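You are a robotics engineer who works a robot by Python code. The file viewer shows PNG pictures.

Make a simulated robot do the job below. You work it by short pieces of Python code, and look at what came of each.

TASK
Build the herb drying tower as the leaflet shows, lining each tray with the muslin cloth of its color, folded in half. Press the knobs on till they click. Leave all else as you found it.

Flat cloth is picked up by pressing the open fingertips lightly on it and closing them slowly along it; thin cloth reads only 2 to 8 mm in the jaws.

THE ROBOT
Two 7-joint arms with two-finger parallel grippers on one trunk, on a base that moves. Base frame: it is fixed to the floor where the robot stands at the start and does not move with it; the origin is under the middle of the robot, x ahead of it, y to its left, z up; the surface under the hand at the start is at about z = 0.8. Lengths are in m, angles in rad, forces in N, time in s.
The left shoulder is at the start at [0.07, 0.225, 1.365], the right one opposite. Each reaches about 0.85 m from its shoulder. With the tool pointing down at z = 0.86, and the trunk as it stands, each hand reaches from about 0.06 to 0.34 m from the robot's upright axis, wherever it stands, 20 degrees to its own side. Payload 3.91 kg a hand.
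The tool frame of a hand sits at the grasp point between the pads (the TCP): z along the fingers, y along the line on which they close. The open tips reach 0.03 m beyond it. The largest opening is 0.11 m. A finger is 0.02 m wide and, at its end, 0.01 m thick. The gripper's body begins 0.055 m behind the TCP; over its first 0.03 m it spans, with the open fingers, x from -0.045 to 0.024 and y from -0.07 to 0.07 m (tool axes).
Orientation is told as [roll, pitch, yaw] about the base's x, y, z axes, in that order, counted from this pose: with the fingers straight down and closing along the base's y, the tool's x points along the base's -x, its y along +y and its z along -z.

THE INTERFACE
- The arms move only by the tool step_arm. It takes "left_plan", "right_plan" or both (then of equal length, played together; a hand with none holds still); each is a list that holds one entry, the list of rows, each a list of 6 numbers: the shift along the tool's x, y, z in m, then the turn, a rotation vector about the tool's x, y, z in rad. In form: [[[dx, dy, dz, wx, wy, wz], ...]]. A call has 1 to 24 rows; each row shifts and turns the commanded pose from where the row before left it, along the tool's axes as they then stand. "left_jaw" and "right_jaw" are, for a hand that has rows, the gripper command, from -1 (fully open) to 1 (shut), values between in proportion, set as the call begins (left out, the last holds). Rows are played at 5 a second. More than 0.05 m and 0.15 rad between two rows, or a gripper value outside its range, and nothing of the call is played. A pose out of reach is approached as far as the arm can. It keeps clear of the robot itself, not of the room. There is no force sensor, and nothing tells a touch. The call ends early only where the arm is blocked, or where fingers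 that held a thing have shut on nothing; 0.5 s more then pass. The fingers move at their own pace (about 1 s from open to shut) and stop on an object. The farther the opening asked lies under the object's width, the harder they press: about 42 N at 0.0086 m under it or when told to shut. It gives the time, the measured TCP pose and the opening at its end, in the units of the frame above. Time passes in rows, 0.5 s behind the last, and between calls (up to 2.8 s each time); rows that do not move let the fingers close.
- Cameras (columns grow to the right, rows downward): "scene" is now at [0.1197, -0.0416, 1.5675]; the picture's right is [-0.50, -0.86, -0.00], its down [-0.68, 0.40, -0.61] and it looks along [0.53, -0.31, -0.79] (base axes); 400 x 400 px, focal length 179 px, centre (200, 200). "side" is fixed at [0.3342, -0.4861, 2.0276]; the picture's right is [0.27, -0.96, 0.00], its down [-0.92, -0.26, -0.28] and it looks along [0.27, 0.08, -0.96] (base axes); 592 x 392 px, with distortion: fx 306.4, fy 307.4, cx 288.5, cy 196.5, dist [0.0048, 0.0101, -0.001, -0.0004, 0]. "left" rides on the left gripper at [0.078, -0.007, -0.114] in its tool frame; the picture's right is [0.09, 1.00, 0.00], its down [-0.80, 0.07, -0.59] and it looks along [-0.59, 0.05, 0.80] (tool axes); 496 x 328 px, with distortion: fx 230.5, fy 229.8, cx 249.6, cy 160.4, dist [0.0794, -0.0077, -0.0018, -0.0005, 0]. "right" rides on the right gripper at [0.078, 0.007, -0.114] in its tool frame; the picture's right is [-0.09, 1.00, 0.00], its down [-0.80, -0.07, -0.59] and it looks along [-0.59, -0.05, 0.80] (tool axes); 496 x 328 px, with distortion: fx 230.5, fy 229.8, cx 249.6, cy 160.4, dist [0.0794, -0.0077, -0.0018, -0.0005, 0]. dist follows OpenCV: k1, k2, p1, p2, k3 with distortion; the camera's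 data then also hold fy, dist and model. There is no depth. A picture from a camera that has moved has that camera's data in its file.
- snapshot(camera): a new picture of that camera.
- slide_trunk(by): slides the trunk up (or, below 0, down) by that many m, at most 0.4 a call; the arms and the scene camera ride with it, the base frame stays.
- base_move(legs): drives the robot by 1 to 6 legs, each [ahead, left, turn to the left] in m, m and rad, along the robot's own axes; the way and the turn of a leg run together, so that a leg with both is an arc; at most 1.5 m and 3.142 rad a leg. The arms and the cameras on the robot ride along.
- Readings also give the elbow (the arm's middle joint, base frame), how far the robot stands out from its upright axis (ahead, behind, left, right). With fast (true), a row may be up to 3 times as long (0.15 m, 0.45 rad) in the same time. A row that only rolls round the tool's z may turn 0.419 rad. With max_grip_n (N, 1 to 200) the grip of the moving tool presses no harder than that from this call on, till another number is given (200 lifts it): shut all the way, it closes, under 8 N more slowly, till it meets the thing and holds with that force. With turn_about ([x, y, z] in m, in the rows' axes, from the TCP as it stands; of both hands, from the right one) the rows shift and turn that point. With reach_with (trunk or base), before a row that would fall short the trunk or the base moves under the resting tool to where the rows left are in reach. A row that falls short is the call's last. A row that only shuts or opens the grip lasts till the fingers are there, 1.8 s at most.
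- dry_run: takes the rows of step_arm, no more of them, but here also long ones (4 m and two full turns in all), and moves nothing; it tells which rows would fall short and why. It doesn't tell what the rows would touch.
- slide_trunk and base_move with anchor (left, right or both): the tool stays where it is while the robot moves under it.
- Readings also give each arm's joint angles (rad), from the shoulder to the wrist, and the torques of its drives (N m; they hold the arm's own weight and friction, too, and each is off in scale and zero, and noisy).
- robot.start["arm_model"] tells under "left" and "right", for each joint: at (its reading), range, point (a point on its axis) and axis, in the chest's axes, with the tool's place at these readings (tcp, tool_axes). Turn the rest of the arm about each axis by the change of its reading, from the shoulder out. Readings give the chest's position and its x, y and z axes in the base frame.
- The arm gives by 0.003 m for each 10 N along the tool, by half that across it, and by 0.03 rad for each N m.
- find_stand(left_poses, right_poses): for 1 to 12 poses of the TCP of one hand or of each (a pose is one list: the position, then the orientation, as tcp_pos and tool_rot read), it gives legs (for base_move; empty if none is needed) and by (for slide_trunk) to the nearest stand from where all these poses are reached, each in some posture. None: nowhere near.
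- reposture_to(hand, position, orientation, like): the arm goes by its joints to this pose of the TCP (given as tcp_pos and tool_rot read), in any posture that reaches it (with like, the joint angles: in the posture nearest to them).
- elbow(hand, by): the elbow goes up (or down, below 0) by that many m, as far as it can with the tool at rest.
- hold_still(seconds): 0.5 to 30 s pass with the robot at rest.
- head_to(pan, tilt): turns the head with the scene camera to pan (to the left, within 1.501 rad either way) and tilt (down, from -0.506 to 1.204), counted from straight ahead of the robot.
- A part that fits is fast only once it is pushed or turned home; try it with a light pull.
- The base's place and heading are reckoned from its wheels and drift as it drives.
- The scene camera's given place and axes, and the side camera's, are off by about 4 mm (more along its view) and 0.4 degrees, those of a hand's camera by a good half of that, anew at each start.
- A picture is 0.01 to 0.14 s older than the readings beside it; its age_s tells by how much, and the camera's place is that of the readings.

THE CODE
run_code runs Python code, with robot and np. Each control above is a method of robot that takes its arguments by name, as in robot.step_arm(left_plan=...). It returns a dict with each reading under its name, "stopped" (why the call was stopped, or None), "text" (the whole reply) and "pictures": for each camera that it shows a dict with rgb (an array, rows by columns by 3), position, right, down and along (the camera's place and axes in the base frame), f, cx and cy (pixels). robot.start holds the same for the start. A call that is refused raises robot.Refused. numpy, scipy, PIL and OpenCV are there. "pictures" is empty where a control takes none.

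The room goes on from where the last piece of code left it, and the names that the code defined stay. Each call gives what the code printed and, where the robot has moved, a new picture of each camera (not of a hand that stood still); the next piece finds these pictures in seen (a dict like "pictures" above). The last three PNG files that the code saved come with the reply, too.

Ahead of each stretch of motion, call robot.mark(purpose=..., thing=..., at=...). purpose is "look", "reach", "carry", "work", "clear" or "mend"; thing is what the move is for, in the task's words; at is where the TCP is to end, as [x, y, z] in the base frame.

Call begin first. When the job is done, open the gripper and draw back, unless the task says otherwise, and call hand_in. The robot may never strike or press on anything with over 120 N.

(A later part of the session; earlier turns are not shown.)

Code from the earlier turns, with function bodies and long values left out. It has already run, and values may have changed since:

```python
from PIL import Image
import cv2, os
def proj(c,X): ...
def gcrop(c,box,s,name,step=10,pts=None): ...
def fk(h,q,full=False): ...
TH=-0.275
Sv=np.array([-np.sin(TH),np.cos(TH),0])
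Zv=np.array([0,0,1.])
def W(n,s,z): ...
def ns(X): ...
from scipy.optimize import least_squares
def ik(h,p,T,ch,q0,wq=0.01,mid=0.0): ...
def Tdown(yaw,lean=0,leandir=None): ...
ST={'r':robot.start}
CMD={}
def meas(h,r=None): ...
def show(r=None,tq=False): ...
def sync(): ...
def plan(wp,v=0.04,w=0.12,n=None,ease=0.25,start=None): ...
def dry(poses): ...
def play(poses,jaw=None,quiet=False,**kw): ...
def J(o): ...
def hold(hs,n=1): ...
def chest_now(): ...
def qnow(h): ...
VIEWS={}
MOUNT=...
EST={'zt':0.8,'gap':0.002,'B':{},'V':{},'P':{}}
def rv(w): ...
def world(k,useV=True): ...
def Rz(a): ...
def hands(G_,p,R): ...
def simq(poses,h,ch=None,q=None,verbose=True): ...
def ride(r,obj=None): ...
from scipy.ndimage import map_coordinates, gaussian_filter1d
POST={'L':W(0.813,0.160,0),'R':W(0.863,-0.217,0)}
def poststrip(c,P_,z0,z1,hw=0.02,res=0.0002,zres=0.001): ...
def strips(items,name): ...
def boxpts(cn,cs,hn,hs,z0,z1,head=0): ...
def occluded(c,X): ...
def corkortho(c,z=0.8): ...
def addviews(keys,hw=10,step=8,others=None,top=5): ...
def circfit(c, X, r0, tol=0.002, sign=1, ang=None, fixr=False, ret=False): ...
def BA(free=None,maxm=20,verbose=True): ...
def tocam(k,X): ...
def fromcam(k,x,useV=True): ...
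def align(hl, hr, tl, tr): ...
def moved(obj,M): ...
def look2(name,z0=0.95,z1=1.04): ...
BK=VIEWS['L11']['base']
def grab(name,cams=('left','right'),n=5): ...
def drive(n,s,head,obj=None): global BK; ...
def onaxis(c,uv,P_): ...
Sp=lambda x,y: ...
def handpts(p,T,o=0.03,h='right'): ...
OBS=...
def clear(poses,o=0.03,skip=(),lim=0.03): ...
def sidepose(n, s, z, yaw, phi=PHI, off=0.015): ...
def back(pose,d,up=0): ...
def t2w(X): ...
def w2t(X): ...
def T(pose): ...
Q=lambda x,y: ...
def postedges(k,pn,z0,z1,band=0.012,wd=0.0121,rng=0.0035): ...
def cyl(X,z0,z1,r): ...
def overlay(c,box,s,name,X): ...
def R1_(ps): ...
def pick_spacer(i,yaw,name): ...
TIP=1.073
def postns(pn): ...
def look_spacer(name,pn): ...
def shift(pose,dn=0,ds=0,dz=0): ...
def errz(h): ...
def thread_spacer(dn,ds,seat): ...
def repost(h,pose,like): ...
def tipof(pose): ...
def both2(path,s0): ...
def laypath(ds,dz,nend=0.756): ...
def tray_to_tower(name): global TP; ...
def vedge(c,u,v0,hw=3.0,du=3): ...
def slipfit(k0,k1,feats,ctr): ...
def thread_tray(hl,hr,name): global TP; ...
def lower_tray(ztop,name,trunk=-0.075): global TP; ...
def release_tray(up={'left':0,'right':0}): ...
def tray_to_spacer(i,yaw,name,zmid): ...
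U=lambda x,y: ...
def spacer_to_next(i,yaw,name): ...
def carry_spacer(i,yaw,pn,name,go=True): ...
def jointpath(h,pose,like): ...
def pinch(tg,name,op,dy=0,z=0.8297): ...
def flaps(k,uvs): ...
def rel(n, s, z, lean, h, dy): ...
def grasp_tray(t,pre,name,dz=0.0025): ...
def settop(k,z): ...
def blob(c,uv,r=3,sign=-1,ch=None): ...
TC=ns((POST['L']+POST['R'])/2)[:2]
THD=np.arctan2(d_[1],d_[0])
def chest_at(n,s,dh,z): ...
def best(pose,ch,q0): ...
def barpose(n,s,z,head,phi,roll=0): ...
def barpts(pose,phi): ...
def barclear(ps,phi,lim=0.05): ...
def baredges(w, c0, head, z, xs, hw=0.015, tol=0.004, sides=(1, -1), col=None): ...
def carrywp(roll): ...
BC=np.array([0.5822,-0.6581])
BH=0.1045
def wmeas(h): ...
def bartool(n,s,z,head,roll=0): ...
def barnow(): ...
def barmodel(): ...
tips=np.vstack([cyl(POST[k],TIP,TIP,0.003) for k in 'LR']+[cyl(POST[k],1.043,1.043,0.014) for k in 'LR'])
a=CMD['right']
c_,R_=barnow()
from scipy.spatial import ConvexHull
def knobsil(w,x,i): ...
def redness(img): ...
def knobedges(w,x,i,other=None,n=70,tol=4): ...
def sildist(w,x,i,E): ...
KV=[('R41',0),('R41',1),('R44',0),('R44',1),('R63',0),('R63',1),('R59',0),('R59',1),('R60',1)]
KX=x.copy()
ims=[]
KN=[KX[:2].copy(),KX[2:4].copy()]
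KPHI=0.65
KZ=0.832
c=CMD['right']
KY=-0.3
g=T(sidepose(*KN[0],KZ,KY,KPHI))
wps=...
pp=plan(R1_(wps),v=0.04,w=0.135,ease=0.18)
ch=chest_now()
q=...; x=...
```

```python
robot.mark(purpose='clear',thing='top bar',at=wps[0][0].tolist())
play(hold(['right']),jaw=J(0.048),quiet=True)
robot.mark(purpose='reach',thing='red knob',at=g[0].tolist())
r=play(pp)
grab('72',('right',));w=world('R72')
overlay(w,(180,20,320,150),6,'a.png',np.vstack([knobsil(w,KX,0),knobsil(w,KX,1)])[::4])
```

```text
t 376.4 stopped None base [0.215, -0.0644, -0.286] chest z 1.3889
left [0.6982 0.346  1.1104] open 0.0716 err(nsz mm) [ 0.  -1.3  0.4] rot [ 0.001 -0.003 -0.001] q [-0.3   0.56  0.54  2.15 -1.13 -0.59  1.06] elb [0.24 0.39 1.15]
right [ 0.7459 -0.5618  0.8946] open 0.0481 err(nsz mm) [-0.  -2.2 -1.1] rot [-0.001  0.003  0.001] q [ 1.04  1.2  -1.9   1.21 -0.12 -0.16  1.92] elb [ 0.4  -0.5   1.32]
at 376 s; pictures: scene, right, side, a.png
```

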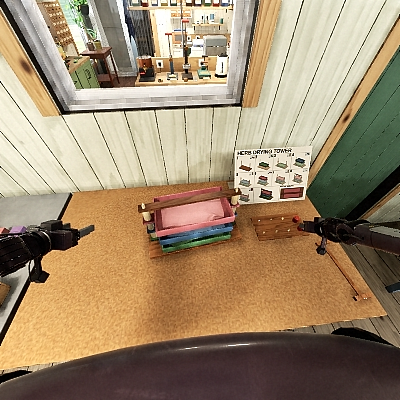

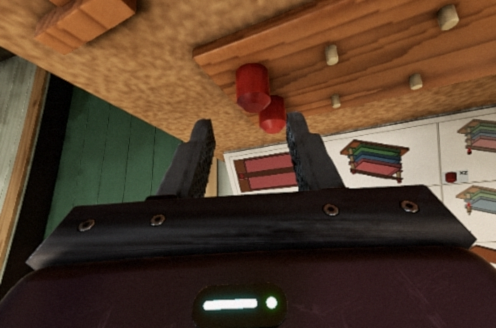

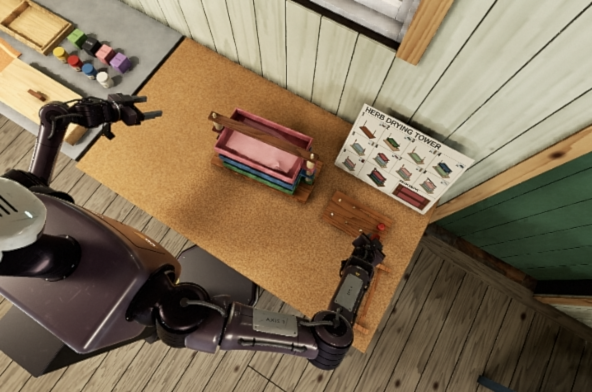

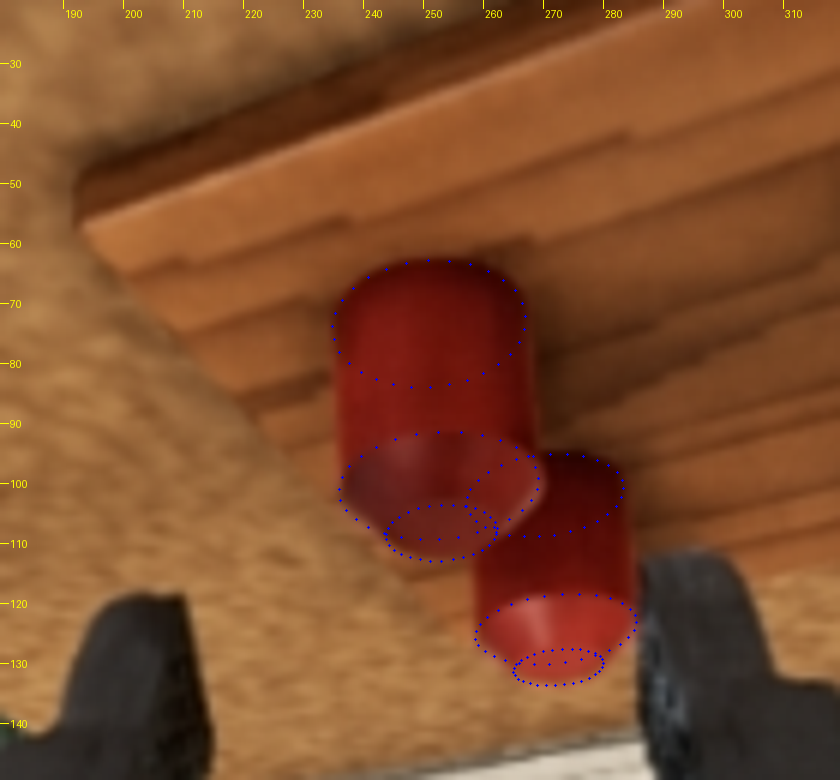

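```python
def grip_knob(i,yaw,name,comp=(0,0,0),via=()):
    g=shift(T(sidepose(*KN[i],KZ,yaw,KPHI)),*comp)
    pp=plan(R1_(list(via)+[g]),v=0.022,ease=0.25);r=dry(pp);clear(pp,0.048,skip=('k%d'%i,),lim=0.02)
    if 'every row' not in r['text']: return
    r=play(pp,quiet=True)
    p,T_=wmeas('right');d=ns(p+0.015*T_[:,2])-np.r_[KN[i],KZ];print('off mm',(d*1000).round(1))
    if r['stopped'] or np.abs(d).max()>0.003: show();return
    play(hold(['right']),jaw=1)
    p,T_=wmeas('right');print('off mm',((ns(p+0.015*T_[:,2])-np.r_[KN[i],KZ])*1000).round(1))
    global KG
    KG=(T_.T@(W(*KN[i],0.8105)-p),T_.T@Zv);print(KG)
    grab(name,('right',));w=world('R'+name)
    overlay(w,(190,60,310,180),6,'a.png',knobsil(w,KX,i)[::4])
grip_knob(0,KY,'73',(0,0.0012,0.0007))
```

```text
4 rows: every row is in reach
right clear {'table': (0.015, 3, 2), 'k1': (0.015, 3, 16), 'rack': (0.004, 3, 2)}
off mm [-0.  -1.1 -0.7]
t 378.7 stopped None base [0.215, -0.0644, -0.286] chest z 1.3895
left [0.6983 0.3461 1.1104] open 0.0716 err(nsz mm) [ 0.1 -1.2  0.4] rot [ 0.001 -0.003 -0.001] q [-0.3   0.56  0.54  2.15 -1.13 -0.59  1.05] elb [0.24 0.39 1.15]
right [ 0.7779 -0.5702  0.8441] open 0.0267 err(nsz mm) [ 0.1 -2.  -0.5] rot [ 0.002 -0.003  0.001] q [ 0.94  0.94 -1.92  0.82 -0.05 -0.01  2.01] elb [ 0.44 -0.46  1.27]
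off mm [ 0.2 -0.8  0.2]
(array([0.0134, 0.0006, 0.032 ]), array([-0.606 ,  0.0032, -0.7955]))
at 379 s; pictures: scene, right, side, a.png
```

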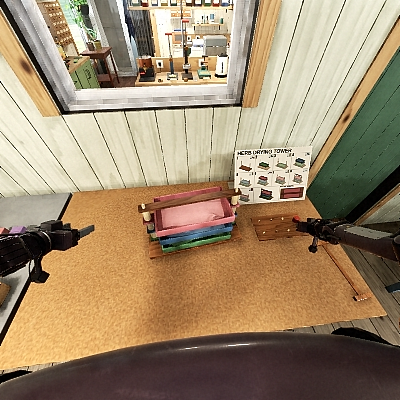

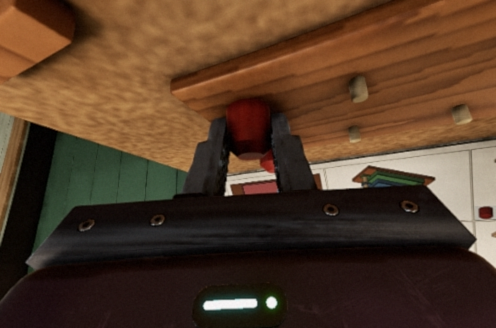

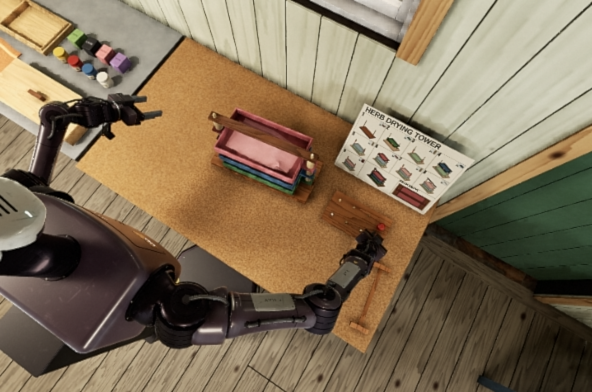

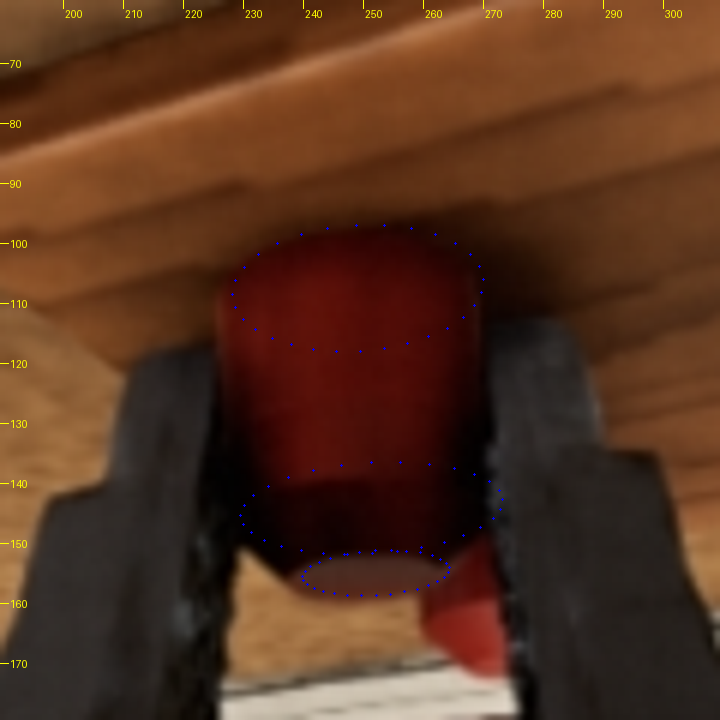

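```python
KG=(KG[0]*[1,0,1],KG[1]*[1,0,1]/np.linalg.norm(KG[1]*[1,0,1]))
def knobtool(n,s,zb,yaw):
    ph=np.arctan2(-KG[1][0],-KG[1][2]);f=Rz(TH+yaw)[:,0];T_=Tdown(TH+yaw,ph,f);return T((W(n,s,zb)-T_@KG[0],T_))
def knobnow():
    p,T_=wmeas('right');return p+T_@KG[0],T_@KG[1]
def knobmodel():
    b,a=knobnow();e1=np.cross(a,Sv);e1/=np.linalg.norm(e1);e2=np.cross(a,e1);t=np.linspace(0,2*np.pi,24)
    return np.array([b+a*z+r*(np.cos(u)*e1+np.sin(u)*e2) for r,z in((0.0138,0),(0.0138,0.0257),(0.0075,0.0325)) for u in t])
def look_knob(name,pn):
    grab(name,('right',));w=world('R'+name);b,a=knobnow();print('knob off mm',(ns(b-POST[pn])*1000)[:2].round(1),'bottom %.4f'%b[2],'tilt',a.round(3))
    overlay(w,(185,20,315,175),6,'a.png',np.vstack([knobmodel(),cyl(POST[pn],TIP,TIP,0.003),cyl(POST[pn],TIP-0.006,TIP-0.006,0.006)]))
def carry_knob(i,yaw,pn,y1,name):
    n,s=postns(pn);zb=TIP+0.014;c=CMD['right']
    wps=[shift(c,dz=0.022),shift(c,dz=0.06)]
    if pn=='R': wps+=[knobtool(0.80,-0.45,1.0,(yaw*2+y1)/3),knobtool(n-0.016,s-0.05,zb+0.008,y1-0.03),knobtool(n,s,zb,y1)]
    else: wps+=[knobtool(0.79,-0.43,1.02,yaw+0.1),knobtool(0.755,-0.2,1.095,0.05),knobtool(n-0.022,s-0.06,zb+0.012,y1-0.05),knobtool(n,s,zb,y1)]
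    pp=plan(R1_(wps),v=0.038,ease=0.28);r=dry(pp);clear(pp,0.027,skip=('k%d'%i,'rack','table'),lim=0.04)
    print([round(float(x[0][2]-c[0][2]),3) for x in pp['right'][:5]])
    return pp,r
pp,r=carry_knob(0,KY,'R',0.0,'74')
if 'every row' in r['text']:
    robot.mark(purpose='carry',thing='red knob',at=knobtool(*postns('R'),1.055,0.0)[0].tolist())
    r=play(pp)
    if r['stopped']: sync()
    look_knob('74','R');OBS.pop('k0')
```

```text
19 rows: every row is in reach
right clear {'postR': (0.018, 18, 18), 'bar': (0.036, 18, 2), 'k1': (0.015, 1, 17)}
[0.003, 0.014, 0.031, 0.055, 0.082]
t 383.0 stopped None base [0.215, -0.0644, -0.286] chest z 1.3882
left [0.6981 0.347  1.1102] open 0.0716 err(nsz mm) [-0.1 -0.3  0.2] rot [ 0.    -0.002 -0.002] q [-0.3   0.56  0.54  2.15 -1.14 -0.59  1.06] elb [0.24 0.39 1.15]
right [ 0.85   -0.2231  1.1205] open 0.0267 err(nsz mm) [-0.2 -1.2 -0.1] rot [ 0.002 -0.    -0.002] q [ 1.54  0.87 -1.69  1.7  -0.94 -0.49  2.26] elb [ 0.5  -0.45  1.38]
knob off mm [-0.2 -1.2] bottom 1.0869 tilt [-0.    -0.002  1.   ]
at 383 s; pictures: scene, right, side, a.png
```

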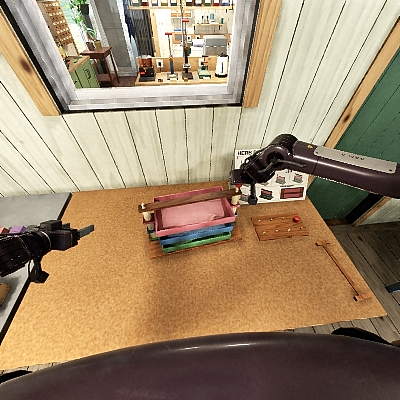

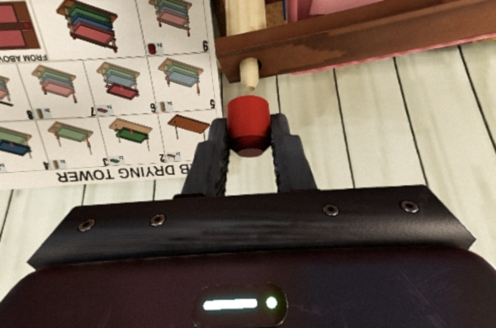

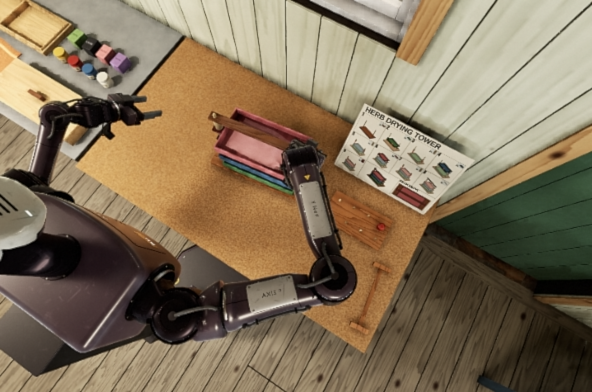

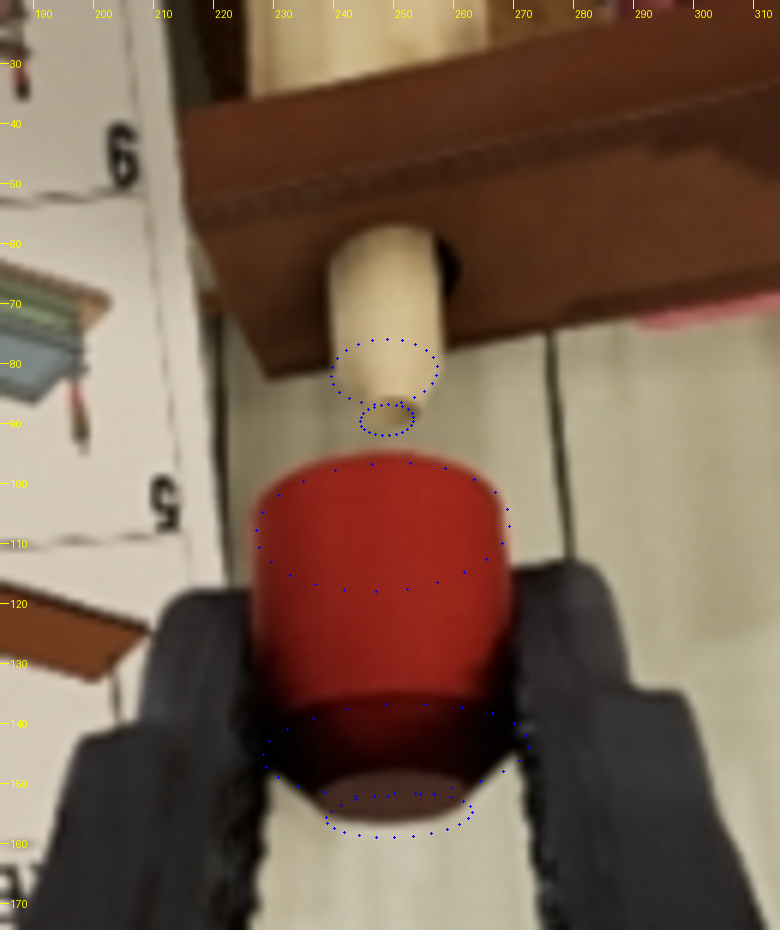

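```python
def rimfit(name,verbose=True):
    # knob pose in the hand from its foot rim, shoulder rim and top rim
    w=world('R'+name);p,T_=VIEWS['R'+name]['tool'];p,T_=t2w(p),Rz(EST['B'][BK][2])@T_;img=w['rgb'].astype(np.float32)
    def frame(x):
        a0=KG[1];ey=np.array([0,1.,0]);ex=np.cross(ey,a0);a=rv(ey*x[3])@a0;c=KG[0]+a0*(0.016+x[2])+ex*x[0]+ey*x[1]
        return c-0.016*a,a,np.cross(ey,a),ey
    arcs=[(0.0139,0.0,np.radians(np.arange(-85,86,6))),(0.0139,0.0257,np.radians(np.arange(-50,51,6))),(0.0075,0.0325,np.radians(np.arange(-70,71,12))),(0.0075,0.0325,np.radians(np.arange(110,251,12)))]
    sg=np.sign(np.cross([0,1.,0],KG[1])@(MOUNT['right'][0]-KG[0]))
    def pts(x):
        b,a,ex,ey=frame(x);return [proj(w,p+(b+a*z+r*(np.cos(t)[:,None]*ex*sg+np.sin(t)[:,None]*ey))@T_.T) for r,z,t in arcs]
    x=np.zeros(4)
    for tol in(4,2.5,1.5):
        ob=[]
        for U in pts(x):
            tg=np.gradient(U,axis=0);nr=np.c_[tg[:,1],-tg[:,0]];nr/=np.linalg.norm(nr,axis=1,keepdims=True);ds=np.arange(-tol,tol,0.1)
            Q=(U[:,None]+ds[None,:,None]*nr[:,None]).astype(np.float32);pr=cv2.remap(img,Q[...,0],Q[...,1],cv2.INTER_CUBIC)
            g=np.linalg.norm(gaussian_filter1d(pr,3,axis=1,order=1,mode='nearest'),axis=2);j=g.argmax(1);ob.append((U+ds[j][:,None]*nr,nr,(j>0)&(j<len(ds)-1)))
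        f=lambda y:np.r_[np.concatenate([((U-E)*nr).sum(1)[ok] for U,(E,nr,ok) in zip(pts(y),ob)])/0.4,y/[0.001,0.001,0.003,0.05]]
        s=least_squares(f,x,x_scale=[0.001,0.001,0.001,0.02],loss='cauchy');x=s.x
    sd_=np.sqrt(np.diag(np.linalg.inv(s.jac.T@s.jac)))
    if verbose: print('dx,dy,dz mm',(x[:3]*1000).round(2),'tilt %.3f'%x[3],'sd',sd_,'mad %.2f'%(np.median(np.abs(s.fun))*0.4),'toward cam sign',sg)
    gcrop(w,(210,85,290,170),9,'b.png',pts=np.vstack(pts(x))[::2])
    return frame(x)[:2]
rimfit('73');KG2=rimfit('74');print(KG,KG2)
```

```text
dx,dy,dz mm [ 0.31 -0.55  0.67] tilt 0.002 sd [0.0004 0.0001 0.0002 0.0074] mad 0.29 toward cam sign -1.0
dx,dy,dz mm [ 1.51 -0.64 -1.99] tilt -0.005 sd [0.0004 0.0001 0.0002 0.0061] mad 0.19 toward cam sign -1.0
(array([0.0134, 0.    , 0.032 ]), array([-0.606 ,  0.    , -0.7955])) (array([ 0.0134, -0.0006,  0.0345]), array([-0.6022,  0.    , -0.7983]))
at 383 s; pictures: b.png
```

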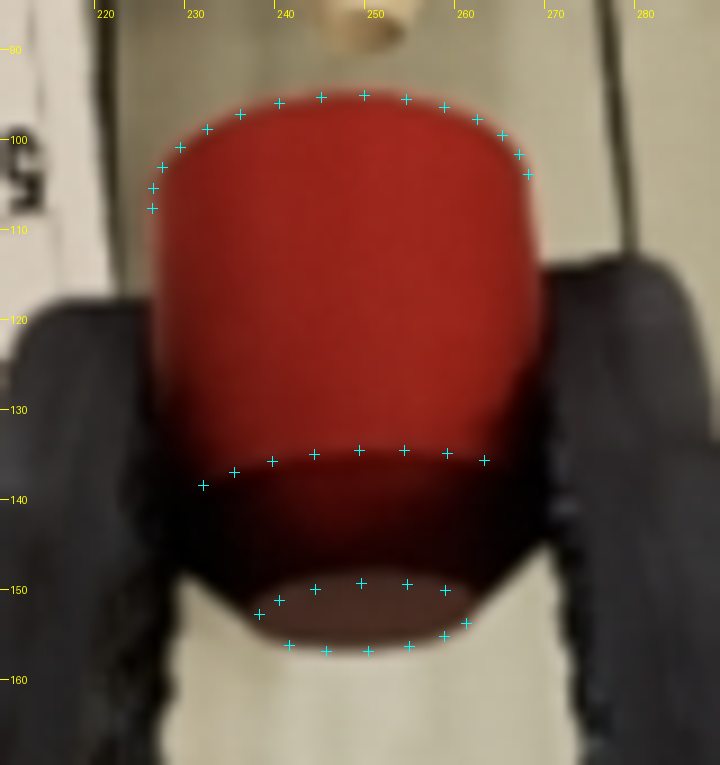

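```python
KG=(KG2[0],KG2[1]);b,a=knobnow();print(ns(b-POST['R']))
def kstate(pn,tag=''):
    b,a=knobnow();r=ST['r'];print(tag,'t %.1f'%r['time_s'],'off',(ns(b-POST[pn])*1000)[:2].round(1),'bottom %.4f'%b[2],'err',(ns(meas('right')[0]-CMD['right'][0])*1000).round(1),'open',r['right_opening'],'tq',r['right_joint torques'],r['stopped'])
kstate('R')
A0=shift(CMD['right'],-0.0008,0.0019,0);ZB0=b[2]
rows=[shift(A0,dz=-d) for d in(0.003,0.008,0.013,0.017,0.021,0.024,0.027,0.030)]
r=play(R1_(rows),quiet=True);kstate('R')
look_knob('75','R');rimfit('75')
```

```text
[ 0.0014 -0.0018  1.0849]
 t 383.0 off [ 1.4 -1.8] bottom 1.0849 err [-0.2 -1.2 -0.1] open 0.0267 tq [15.45, -0.16, 9.91, -0.06, 0.87, -0.43, 0.0] None
 t 384.9 off [0.8 0.5] bottom 1.0563 err [-0.  -0.8  1.3] open 0.0267 tq [14.82, -0.12, 8.94, 0.0, 1.11, -0.39, -0.1] None
knob off mm [0.8 0.5] bottom 1.0563 tilt [-0.005 -0.     1.   ]
dx,dy,dz mm [-0.99  0.01  0.4 ] tilt 0.009 sd [0.0003 0.0001 0.0002 0.0057] mad 0.12 toward cam sign -1.0
at 385 s; pictures: scene, right, side, a.png, b.png
```

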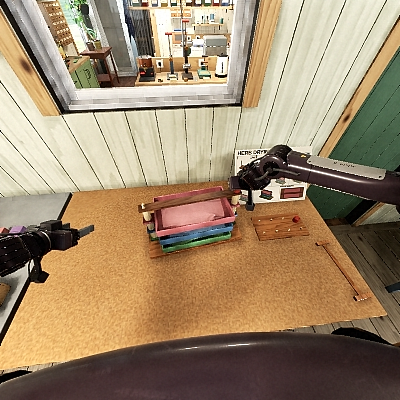

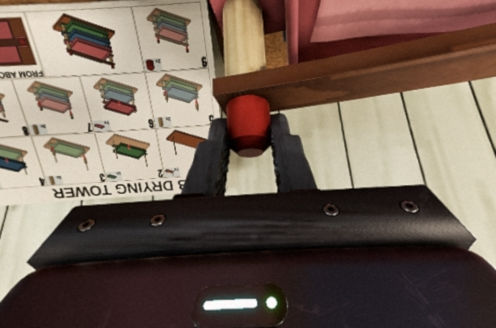

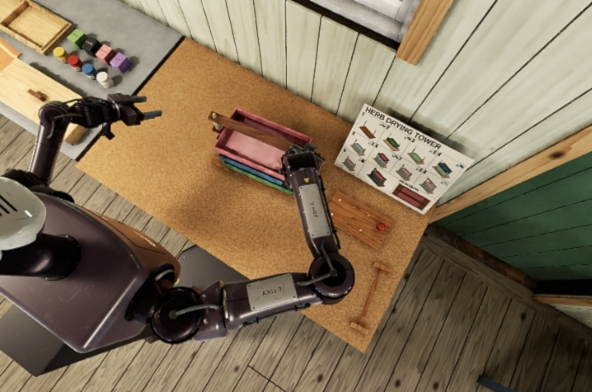

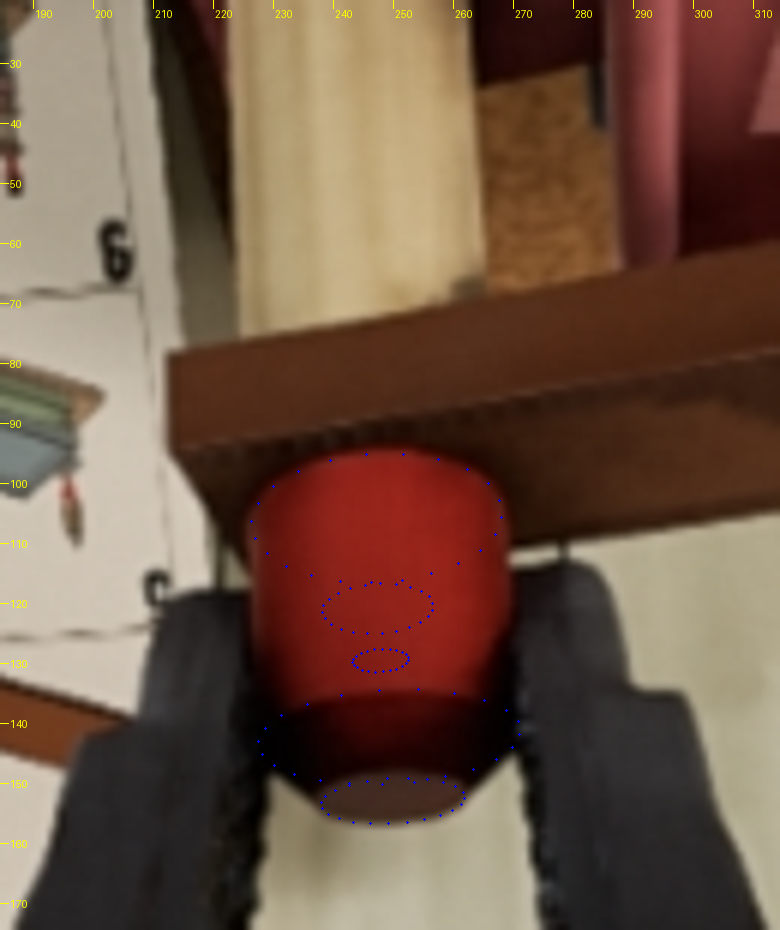

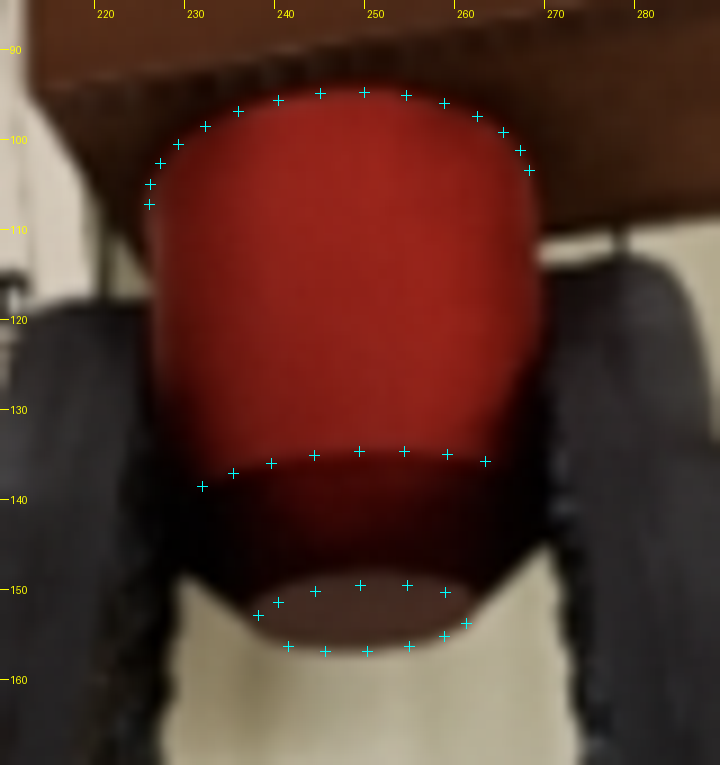

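```python
def force(tq0):
    q=qnow('right');P_,T_,pts,axs=fk('right',q,True);cp,cR=chest_now()
    Jv=np.array([np.cross(axs[i],P_-pts[i]) for i in range(7)]);d=np.array(ST['r']['right_joint torques'])-tq0
    F=np.linalg.lstsq(np.c_[Jv,axs*0.02],d,rcond=None)[0][:3];return ns(cR@F).round(1)
TQ0=np.array([15.45,-0.16,9.91,-0.06,0.87,-0.43,0.0])
robot.mark(purpose='work',thing='red knob',at=knobtool(*postns('R'),1.055,0.0)[0].tolist())
A1=CMD['right']
def pressrows(A,ds,yaw=0.0): return [shift(A,0.25*d*np.cos(yaw),0.25*d*np.sin(yaw),-d) for d in ds]
r=play(R1_(pressrows(A1,(0.002,0.004,0.006,0.008,0.009))),quiet=True);kstate('R');print('F',force(TQ0))
look_knob('76','R');rimfit('76')
```

```text
t 386.2 off [0.8 0.5] bottom 1.0547 err [-2.3 -0.8  8.7] open 0.0267 tq [9.78, -0.69, 4.62, -0.76, 0.42, 0.41, 0.01] None
F [  4.3   0.  -14.2]
knob off mm [0.8 0.5] bottom 1.0547 tilt [-0.007  0.     1.   ]
dx,dy,dz mm [-1.15  0.16  0.54] tilt 0.029 sd [0.0003 0.0001 0.0002 0.0057] mad 0.12 toward cam sign -1.0
at 386 s; pictures: scene, side, a.png, b.png
```

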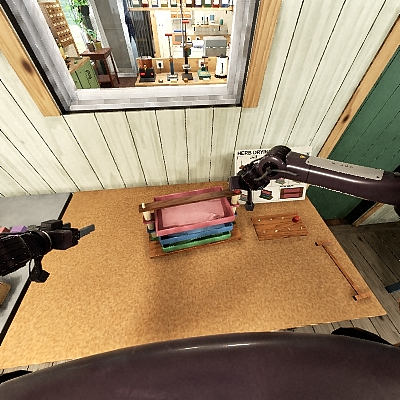

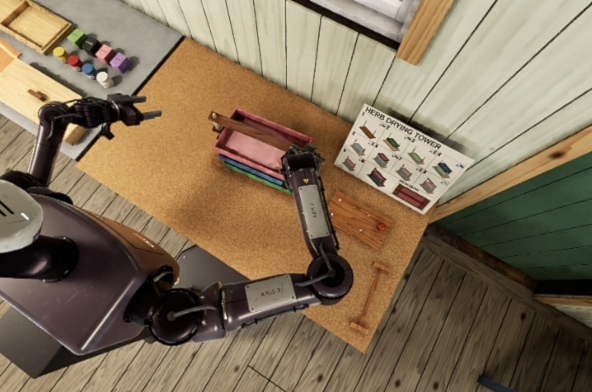

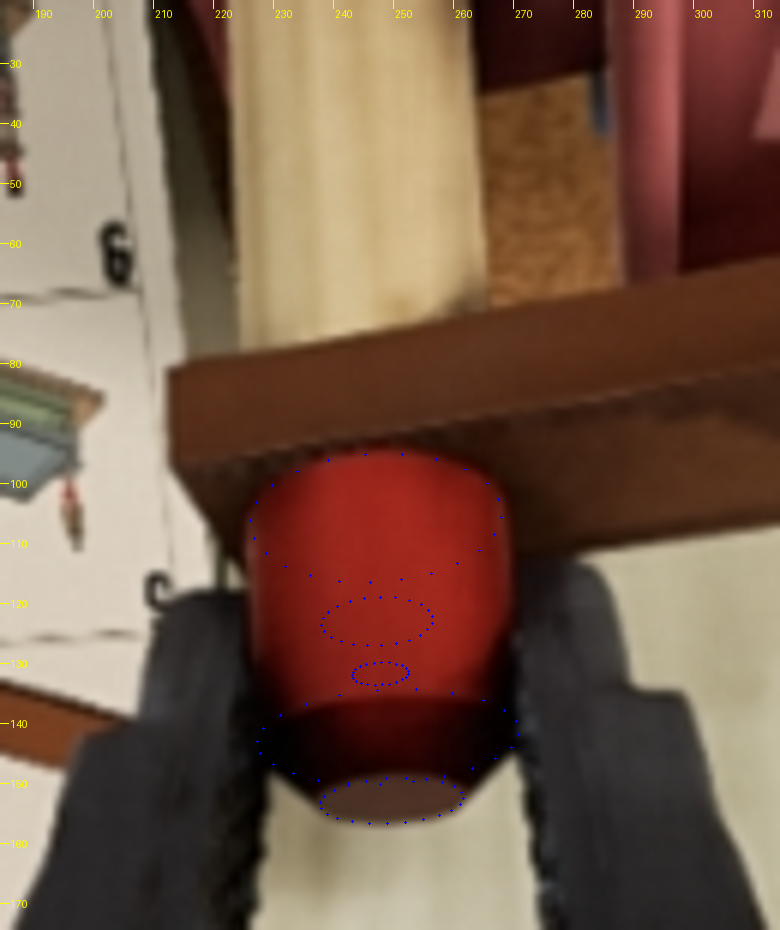

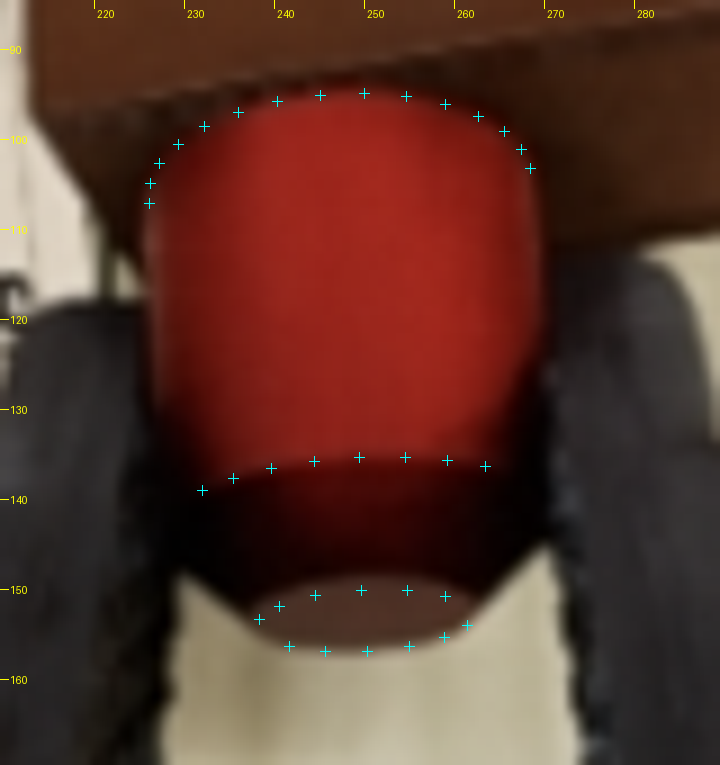

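```python
zseat=knobnow()[0][2]
r=play(R1_(pressrows(A1,(0.005,0.001,-0.002,-0.004))),quiet=True);kstate('R');print('F',force(TQ0))
look_knob('77','R');rimfit('77')
```

```text
t 387.1 off [1.  0.5] bottom 1.0547 err [ 1.3 -0.8 -4.3] open 0.0267 tq [20.42, 1.52, 13.08, 0.89, 1.61, -0.91, -0.05] None
F [-7.2 -4.5 10.8]
knob off mm [1.  0.5] bottom 1.0547 tilt [-0.003 -0.001  1.   ]
dx,dy,dz mm [-1.24 -0.09  0.61] tilt 0.043 sd [0.0003 0.0001 0.0002 0.0055] mad 0.11 toward cam sign -1.0
at 387 s; pictures: scene, side, a.png, b.png
```

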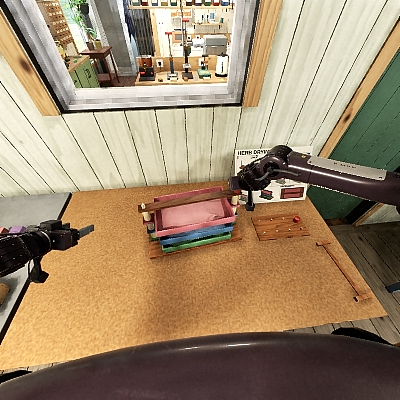

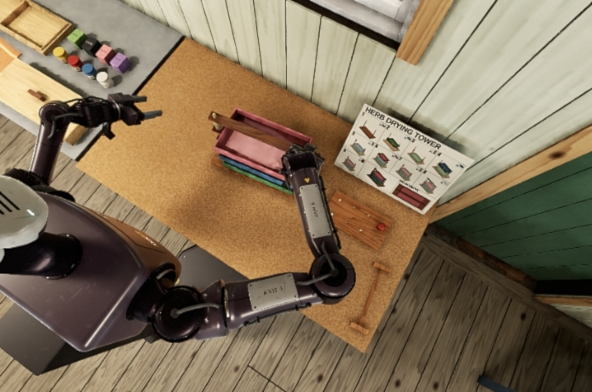

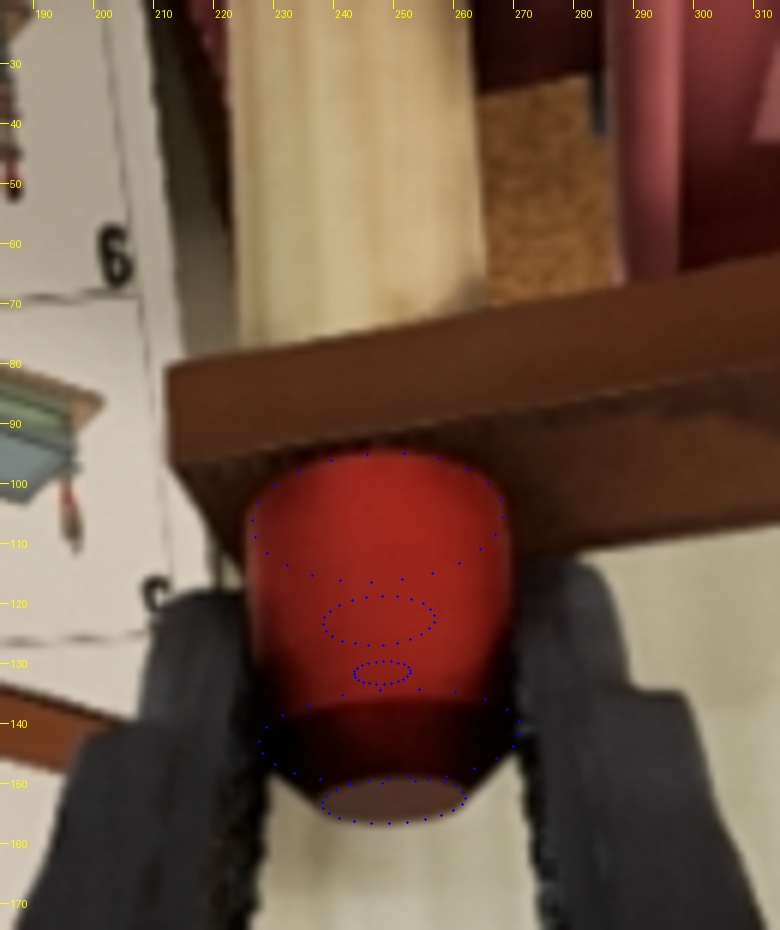

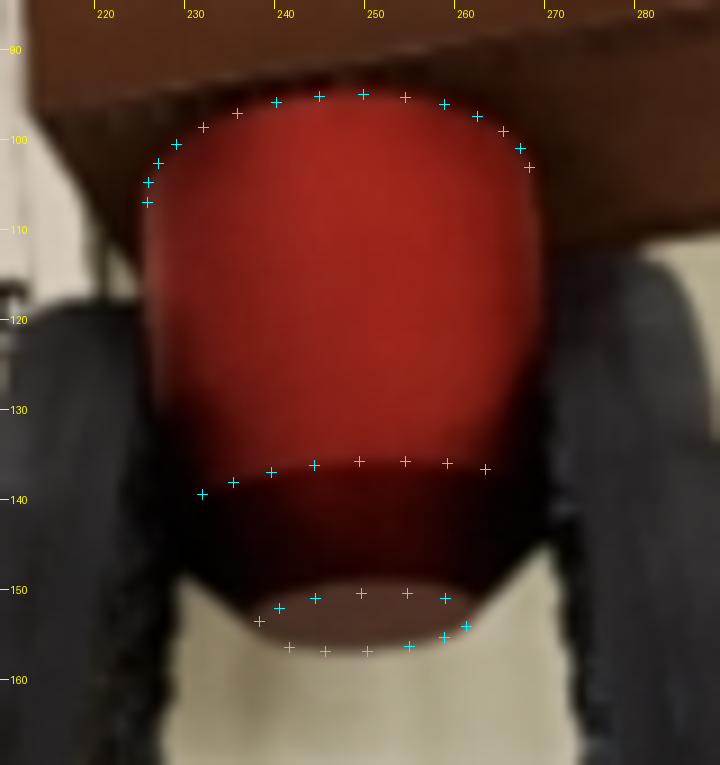

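```python
OBS['kR']=(*postns('R'),0.014,0.014,1.055,1.088,0)
neutral=pressrows(A1,(0.0002,))[0];KY=-0.3
g=T(sidepose(*KN[1],KZ,KY,KPHI))
wps=[back(neutral,0.045,0.004),T(sidepose(0.795,-0.38,1.04,-0.12,KPHI)),back(g,0.055,0.008)]
pp=plan(R1_(wps),v=0.038,ease=0.22,start={'right':neutral});r=dry({'right':pp['right']+[g]});clear(pp,0.046,lim=0.04)
if 'every row' in r['text']:
    robot.mark(purpose='clear',thing='red knob',at=wps[0][0].tolist())
    play(R1_([neutral]*2),jaw=J(0.046),quiet=True)
    robot.mark(purpose='reach',thing='red knob',at=g[0].tolist())
    r=play(pp)
    grab('78',('right','left'));w=world('R78')
    overlay(w,(180,20,320,150),5,'a.png',knobsil(w,KX,1)[::4])
    kR=knobsil(w,np.r_[postns('R'),0,0,0.0138,1.055,1.0807,1.0875,0.0075],0)
    overlay(world('L78'),(0,60,150,160),7,'b.png',kR[::10])
```

```text
17 rows: every row is in reach
right clear {'postR': (0.017, 0, 18), 'bar': (0.011, 0, 2), 'spR': (0.025, 0, 18), 'k1': (0.029, 15, 18), 'kR': (0.008, 1, 2)}
t 393.0 stopped None base [0.215, -0.0644, -0.286] chest z 1.3882
left [0.6983 0.3461 1.1104] open 0.0716 err(nsz mm) [ 0.1 -1.2  0.4] rot [ 0.001 -0.003 -0.001] q [-0.3   0.56  0.54  2.15 -1.14 -0.59  1.06] elb [0.24 0.39 1.15]
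right [ 0.7971 -0.5589  0.8947] open 0.0456 err(nsz mm) [ 0.2 -1.5 -1. ] rot [-0.001  0.003  0.002] q [ 1.07  1.05 -1.89  1.01 -0.19 -0.09  1.95] elb [ 0.44 -0.48  1.3 ]
at 393 s; pictures: scene, right, side, a.png, b.png
```

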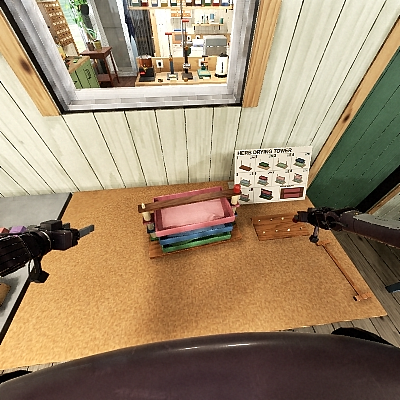

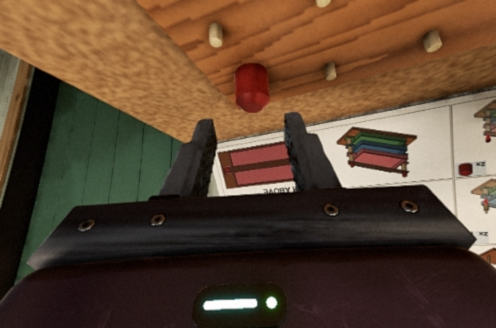

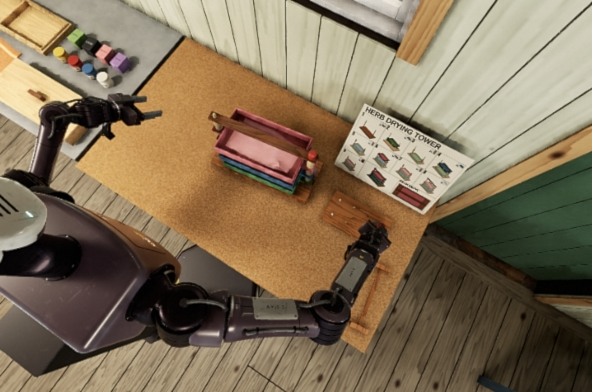

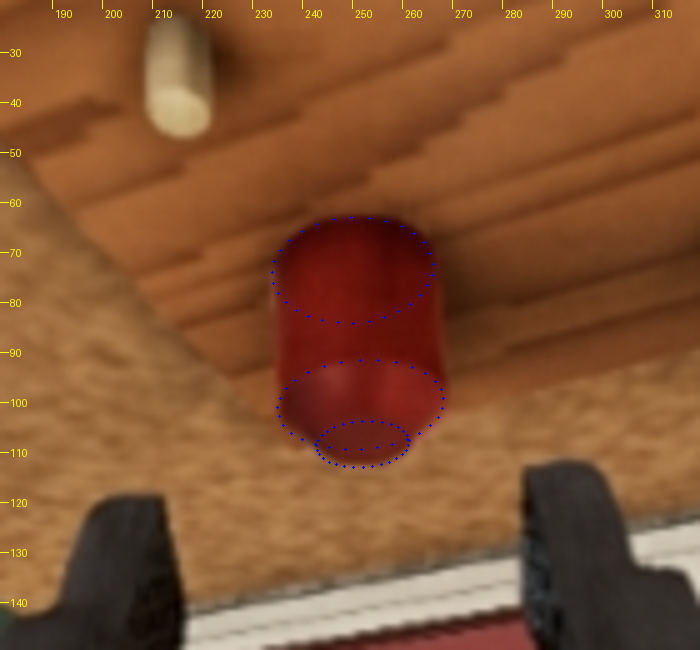

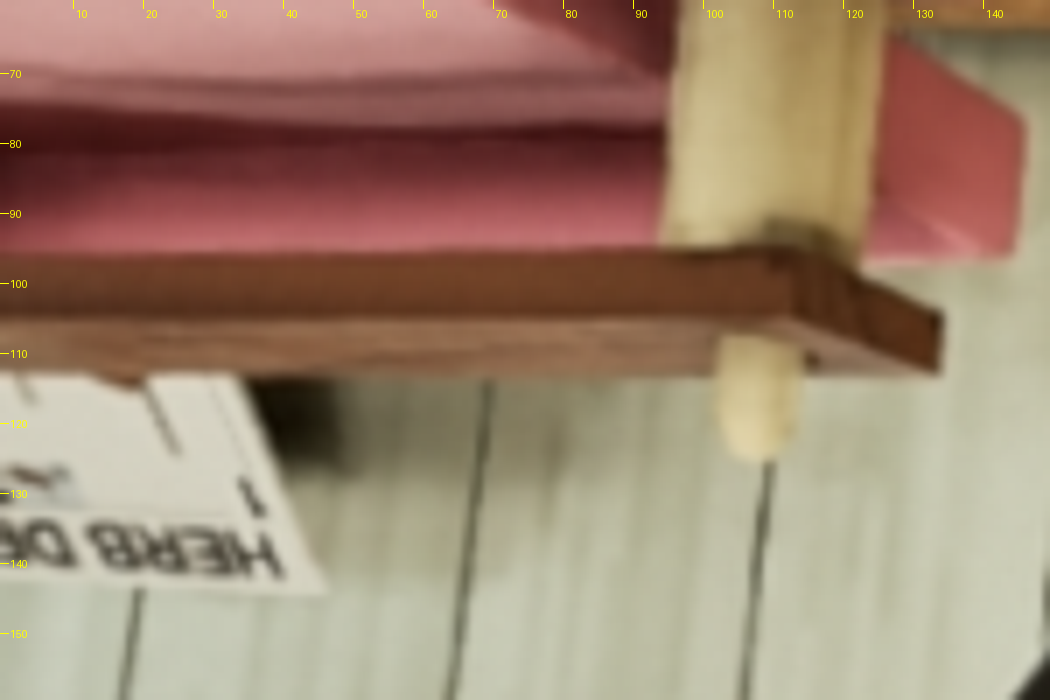

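```python
grip_knob(1,KY,'79',(0,0.0017,0.0007))
rimfit('79')
```

```text
4 rows: every row is in reach
right clear {'table': (0.015, 3, 2), 'rack': (0.004, 3, 2)}
off mm [ 0.8 -0.1 -1. ]
t 395.2 stopped None base [0.215, -0.0644, -0.286] chest z 1.3882
left [0.6982 0.3462 1.1105] open 0.0716 err(nsz mm) [ 0.1 -1.1  0.5] rot [ 0.001 -0.003 -0.001] q [-0.3   0.56  0.54  2.15 -1.14 -0.59  1.06] elb [0.24 0.39 1.15]
right [ 0.8298 -0.5677  0.8434] open 0.0267 err(nsz mm) [ 1.1 -2.2 -1.2] rot [-0.002 -0.003  0.002] q [ 0.92  0.72 -1.85  0.45 -0.13  0.13  1.97] elb [ 0.48 -0.41  1.24]
off mm [ 1.2 -0.4 -0.5]
(array([0.0137, 0.0001, 0.0309]), array([-0.6076,  0.    , -0.7943]))
dx,dy,dz mm [ 0.5  -0.64  0.14] tilt 0.027 sd [0.0004 0.0002 0.0002 0.008 ] mad 0.33 toward cam sign -1.0
at 395 s; pictures: scene, right, side, a.png, b.png
```

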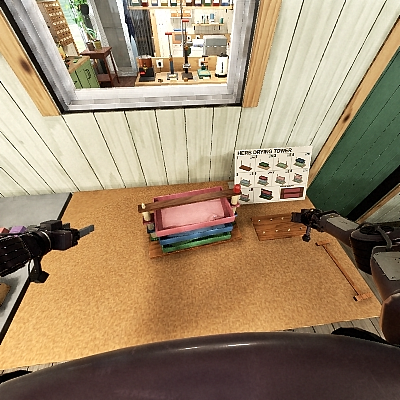

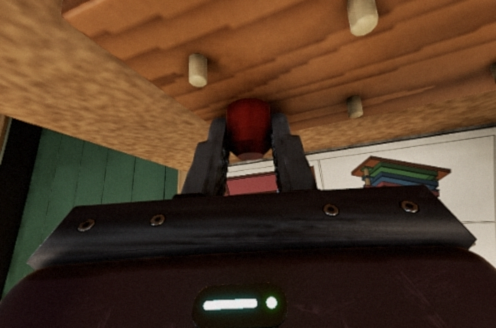

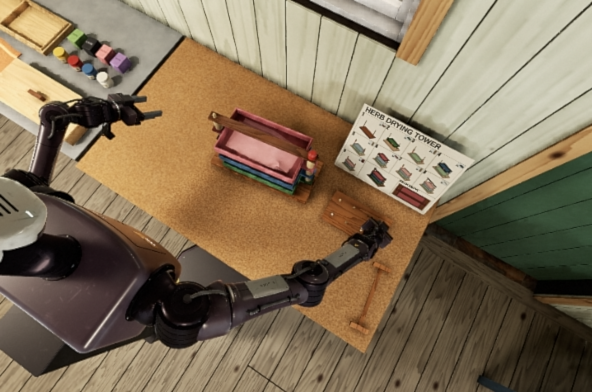

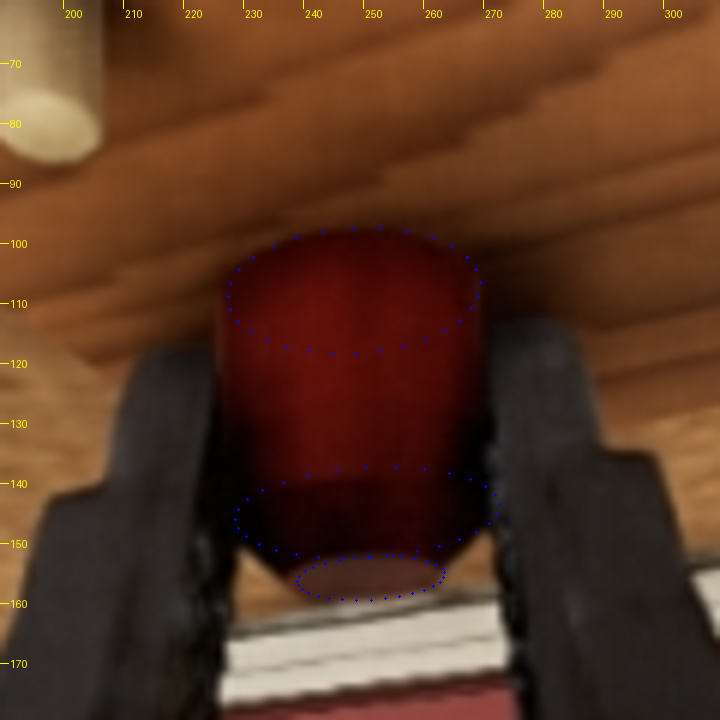

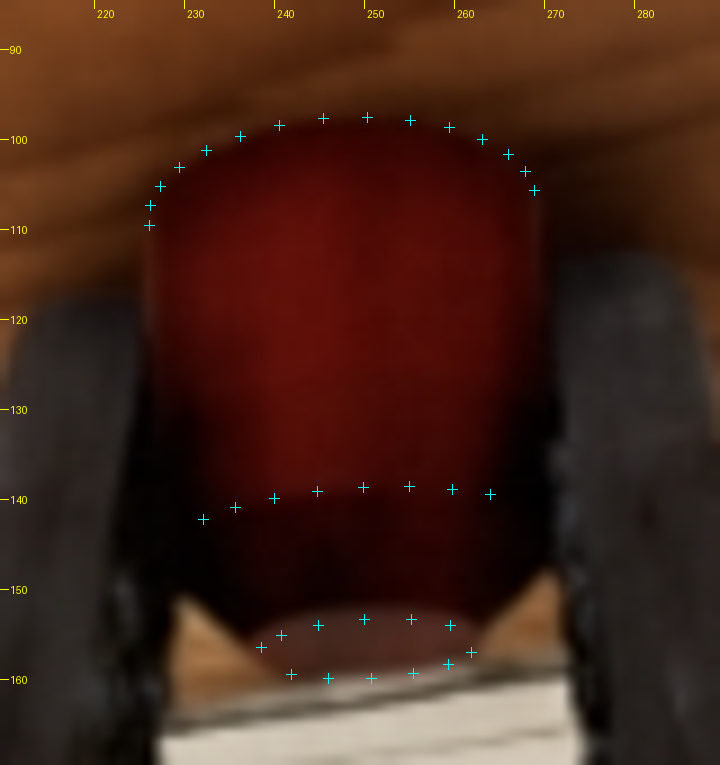

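```python
KG=(KG[0]*[1,0,1]+[0,-0.0004,0],KG[1]*[1,0,1]/np.linalg.norm(KG[1]*[1,0,1]))
c=CMD['right'];n,s=postns('L');zb=TIP+0.014;y1=0.55
first=[shift(c,dz=d) for d in(0.003,0.008,0.016)]
wps=[shift(c,dz=0.06),knobtool(0.80,-0.43,1.01,-0.15),knobtool(0.76,-0.2,1.09,0.15),knobtool(n-0.025,s-0.07,zb+0.012,y1-0.05),knobtool(n,s,zb,y1)]
pp={'right':first+plan(R1_(wps),v=0.04,ease=0.2,start={'right':first[-1]})['right']};r=dry(pp);clear(pp,0.027,skip=('k1','rack','table'),lim=0.05)
q=qnow('right');ch=chest_now()
for i,x in enumerate(pp['right']):
    q,e,er,m,el=ik('right',*x,ch,q,0.01,0.02)
    if i%3==0 or i>=len(pp['right'])-1: print(ns(x[0]).round(3),q.round(2),round(m,2),round(e,4),ns(el).round(2))
```

```text
30 rows: every row is in reach
right clear {'postL': (0.018, 29, 18), 'bar': (0.035, 29, 2), 'spL': (0.047, 29, 2)}
[ 0.829 -0.566  0.848] [ 0.92  0.71 -1.85  0.45 -0.14  0.14  1.98] 0.41 0.0 [ 0.48 -0.41  1.24]
[ 0.829 -0.566  0.864] [ 0.98  0.8  -1.86  0.59 -0.17  0.08  1.97] 0.56 0.0 [ 0.47 -0.43  1.26]
[ 0.828 -0.564  0.917] [ 1.11  0.98 -1.86  0.88 -0.26 -0.01  1.93] 0.7 0.0 [ 0.46 -0.46  1.3 ]
[ 0.809 -0.494  1.002] [ 1.31  1.24 -1.83  1.41 -0.44 -0.23  1.88] 0.74 0.0 [ 0.41 -0.5   1.35]
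[ 0.781 -0.393  1.064] [ 1.42  1.33 -1.77  1.79 -0.63 -0.4   1.94] 0.72 0.0 [ 0.38 -0.51  1.37]
[ 0.761 -0.282  1.108] [ 1.5   1.24 -1.71  2.01 -0.83 -0.5   2.1 ] 0.5 0.0 [ 0.41 -0.5   1.38]
[ 0.748 -0.168  1.125] [ 1.52  0.98 -1.68  2.08 -0.97 -0.57  2.29] 0.44 0.0 [ 0.48 -0.47  1.38]
[ 0.755 -0.049  1.13 ] [ 1.55  0.63 -1.68  1.94 -1.03 -0.58  2.39] 0.43 0.0 [ 0.55 -0.39  1.38]
[0.777 0.068 1.132] [ 1.55  0.28 -1.67  1.64 -1.   -0.51  2.31] 0.47 0.0 [ 0.59 -0.29  1.38]
[0.8   0.139 1.123] [ 1.53  0.05 -1.69  1.35 -0.93 -0.44  2.21] 0.45 0.0 [ 0.6  -0.22  1.38]
[0.805 0.152 1.12 ] [ 1.52  0.   -1.68  1.28 -0.92 -0.43  2.17] 0.4 0.0 [ 0.6  -0.21  1.37]
at 395 s; pictures: scene, side
```

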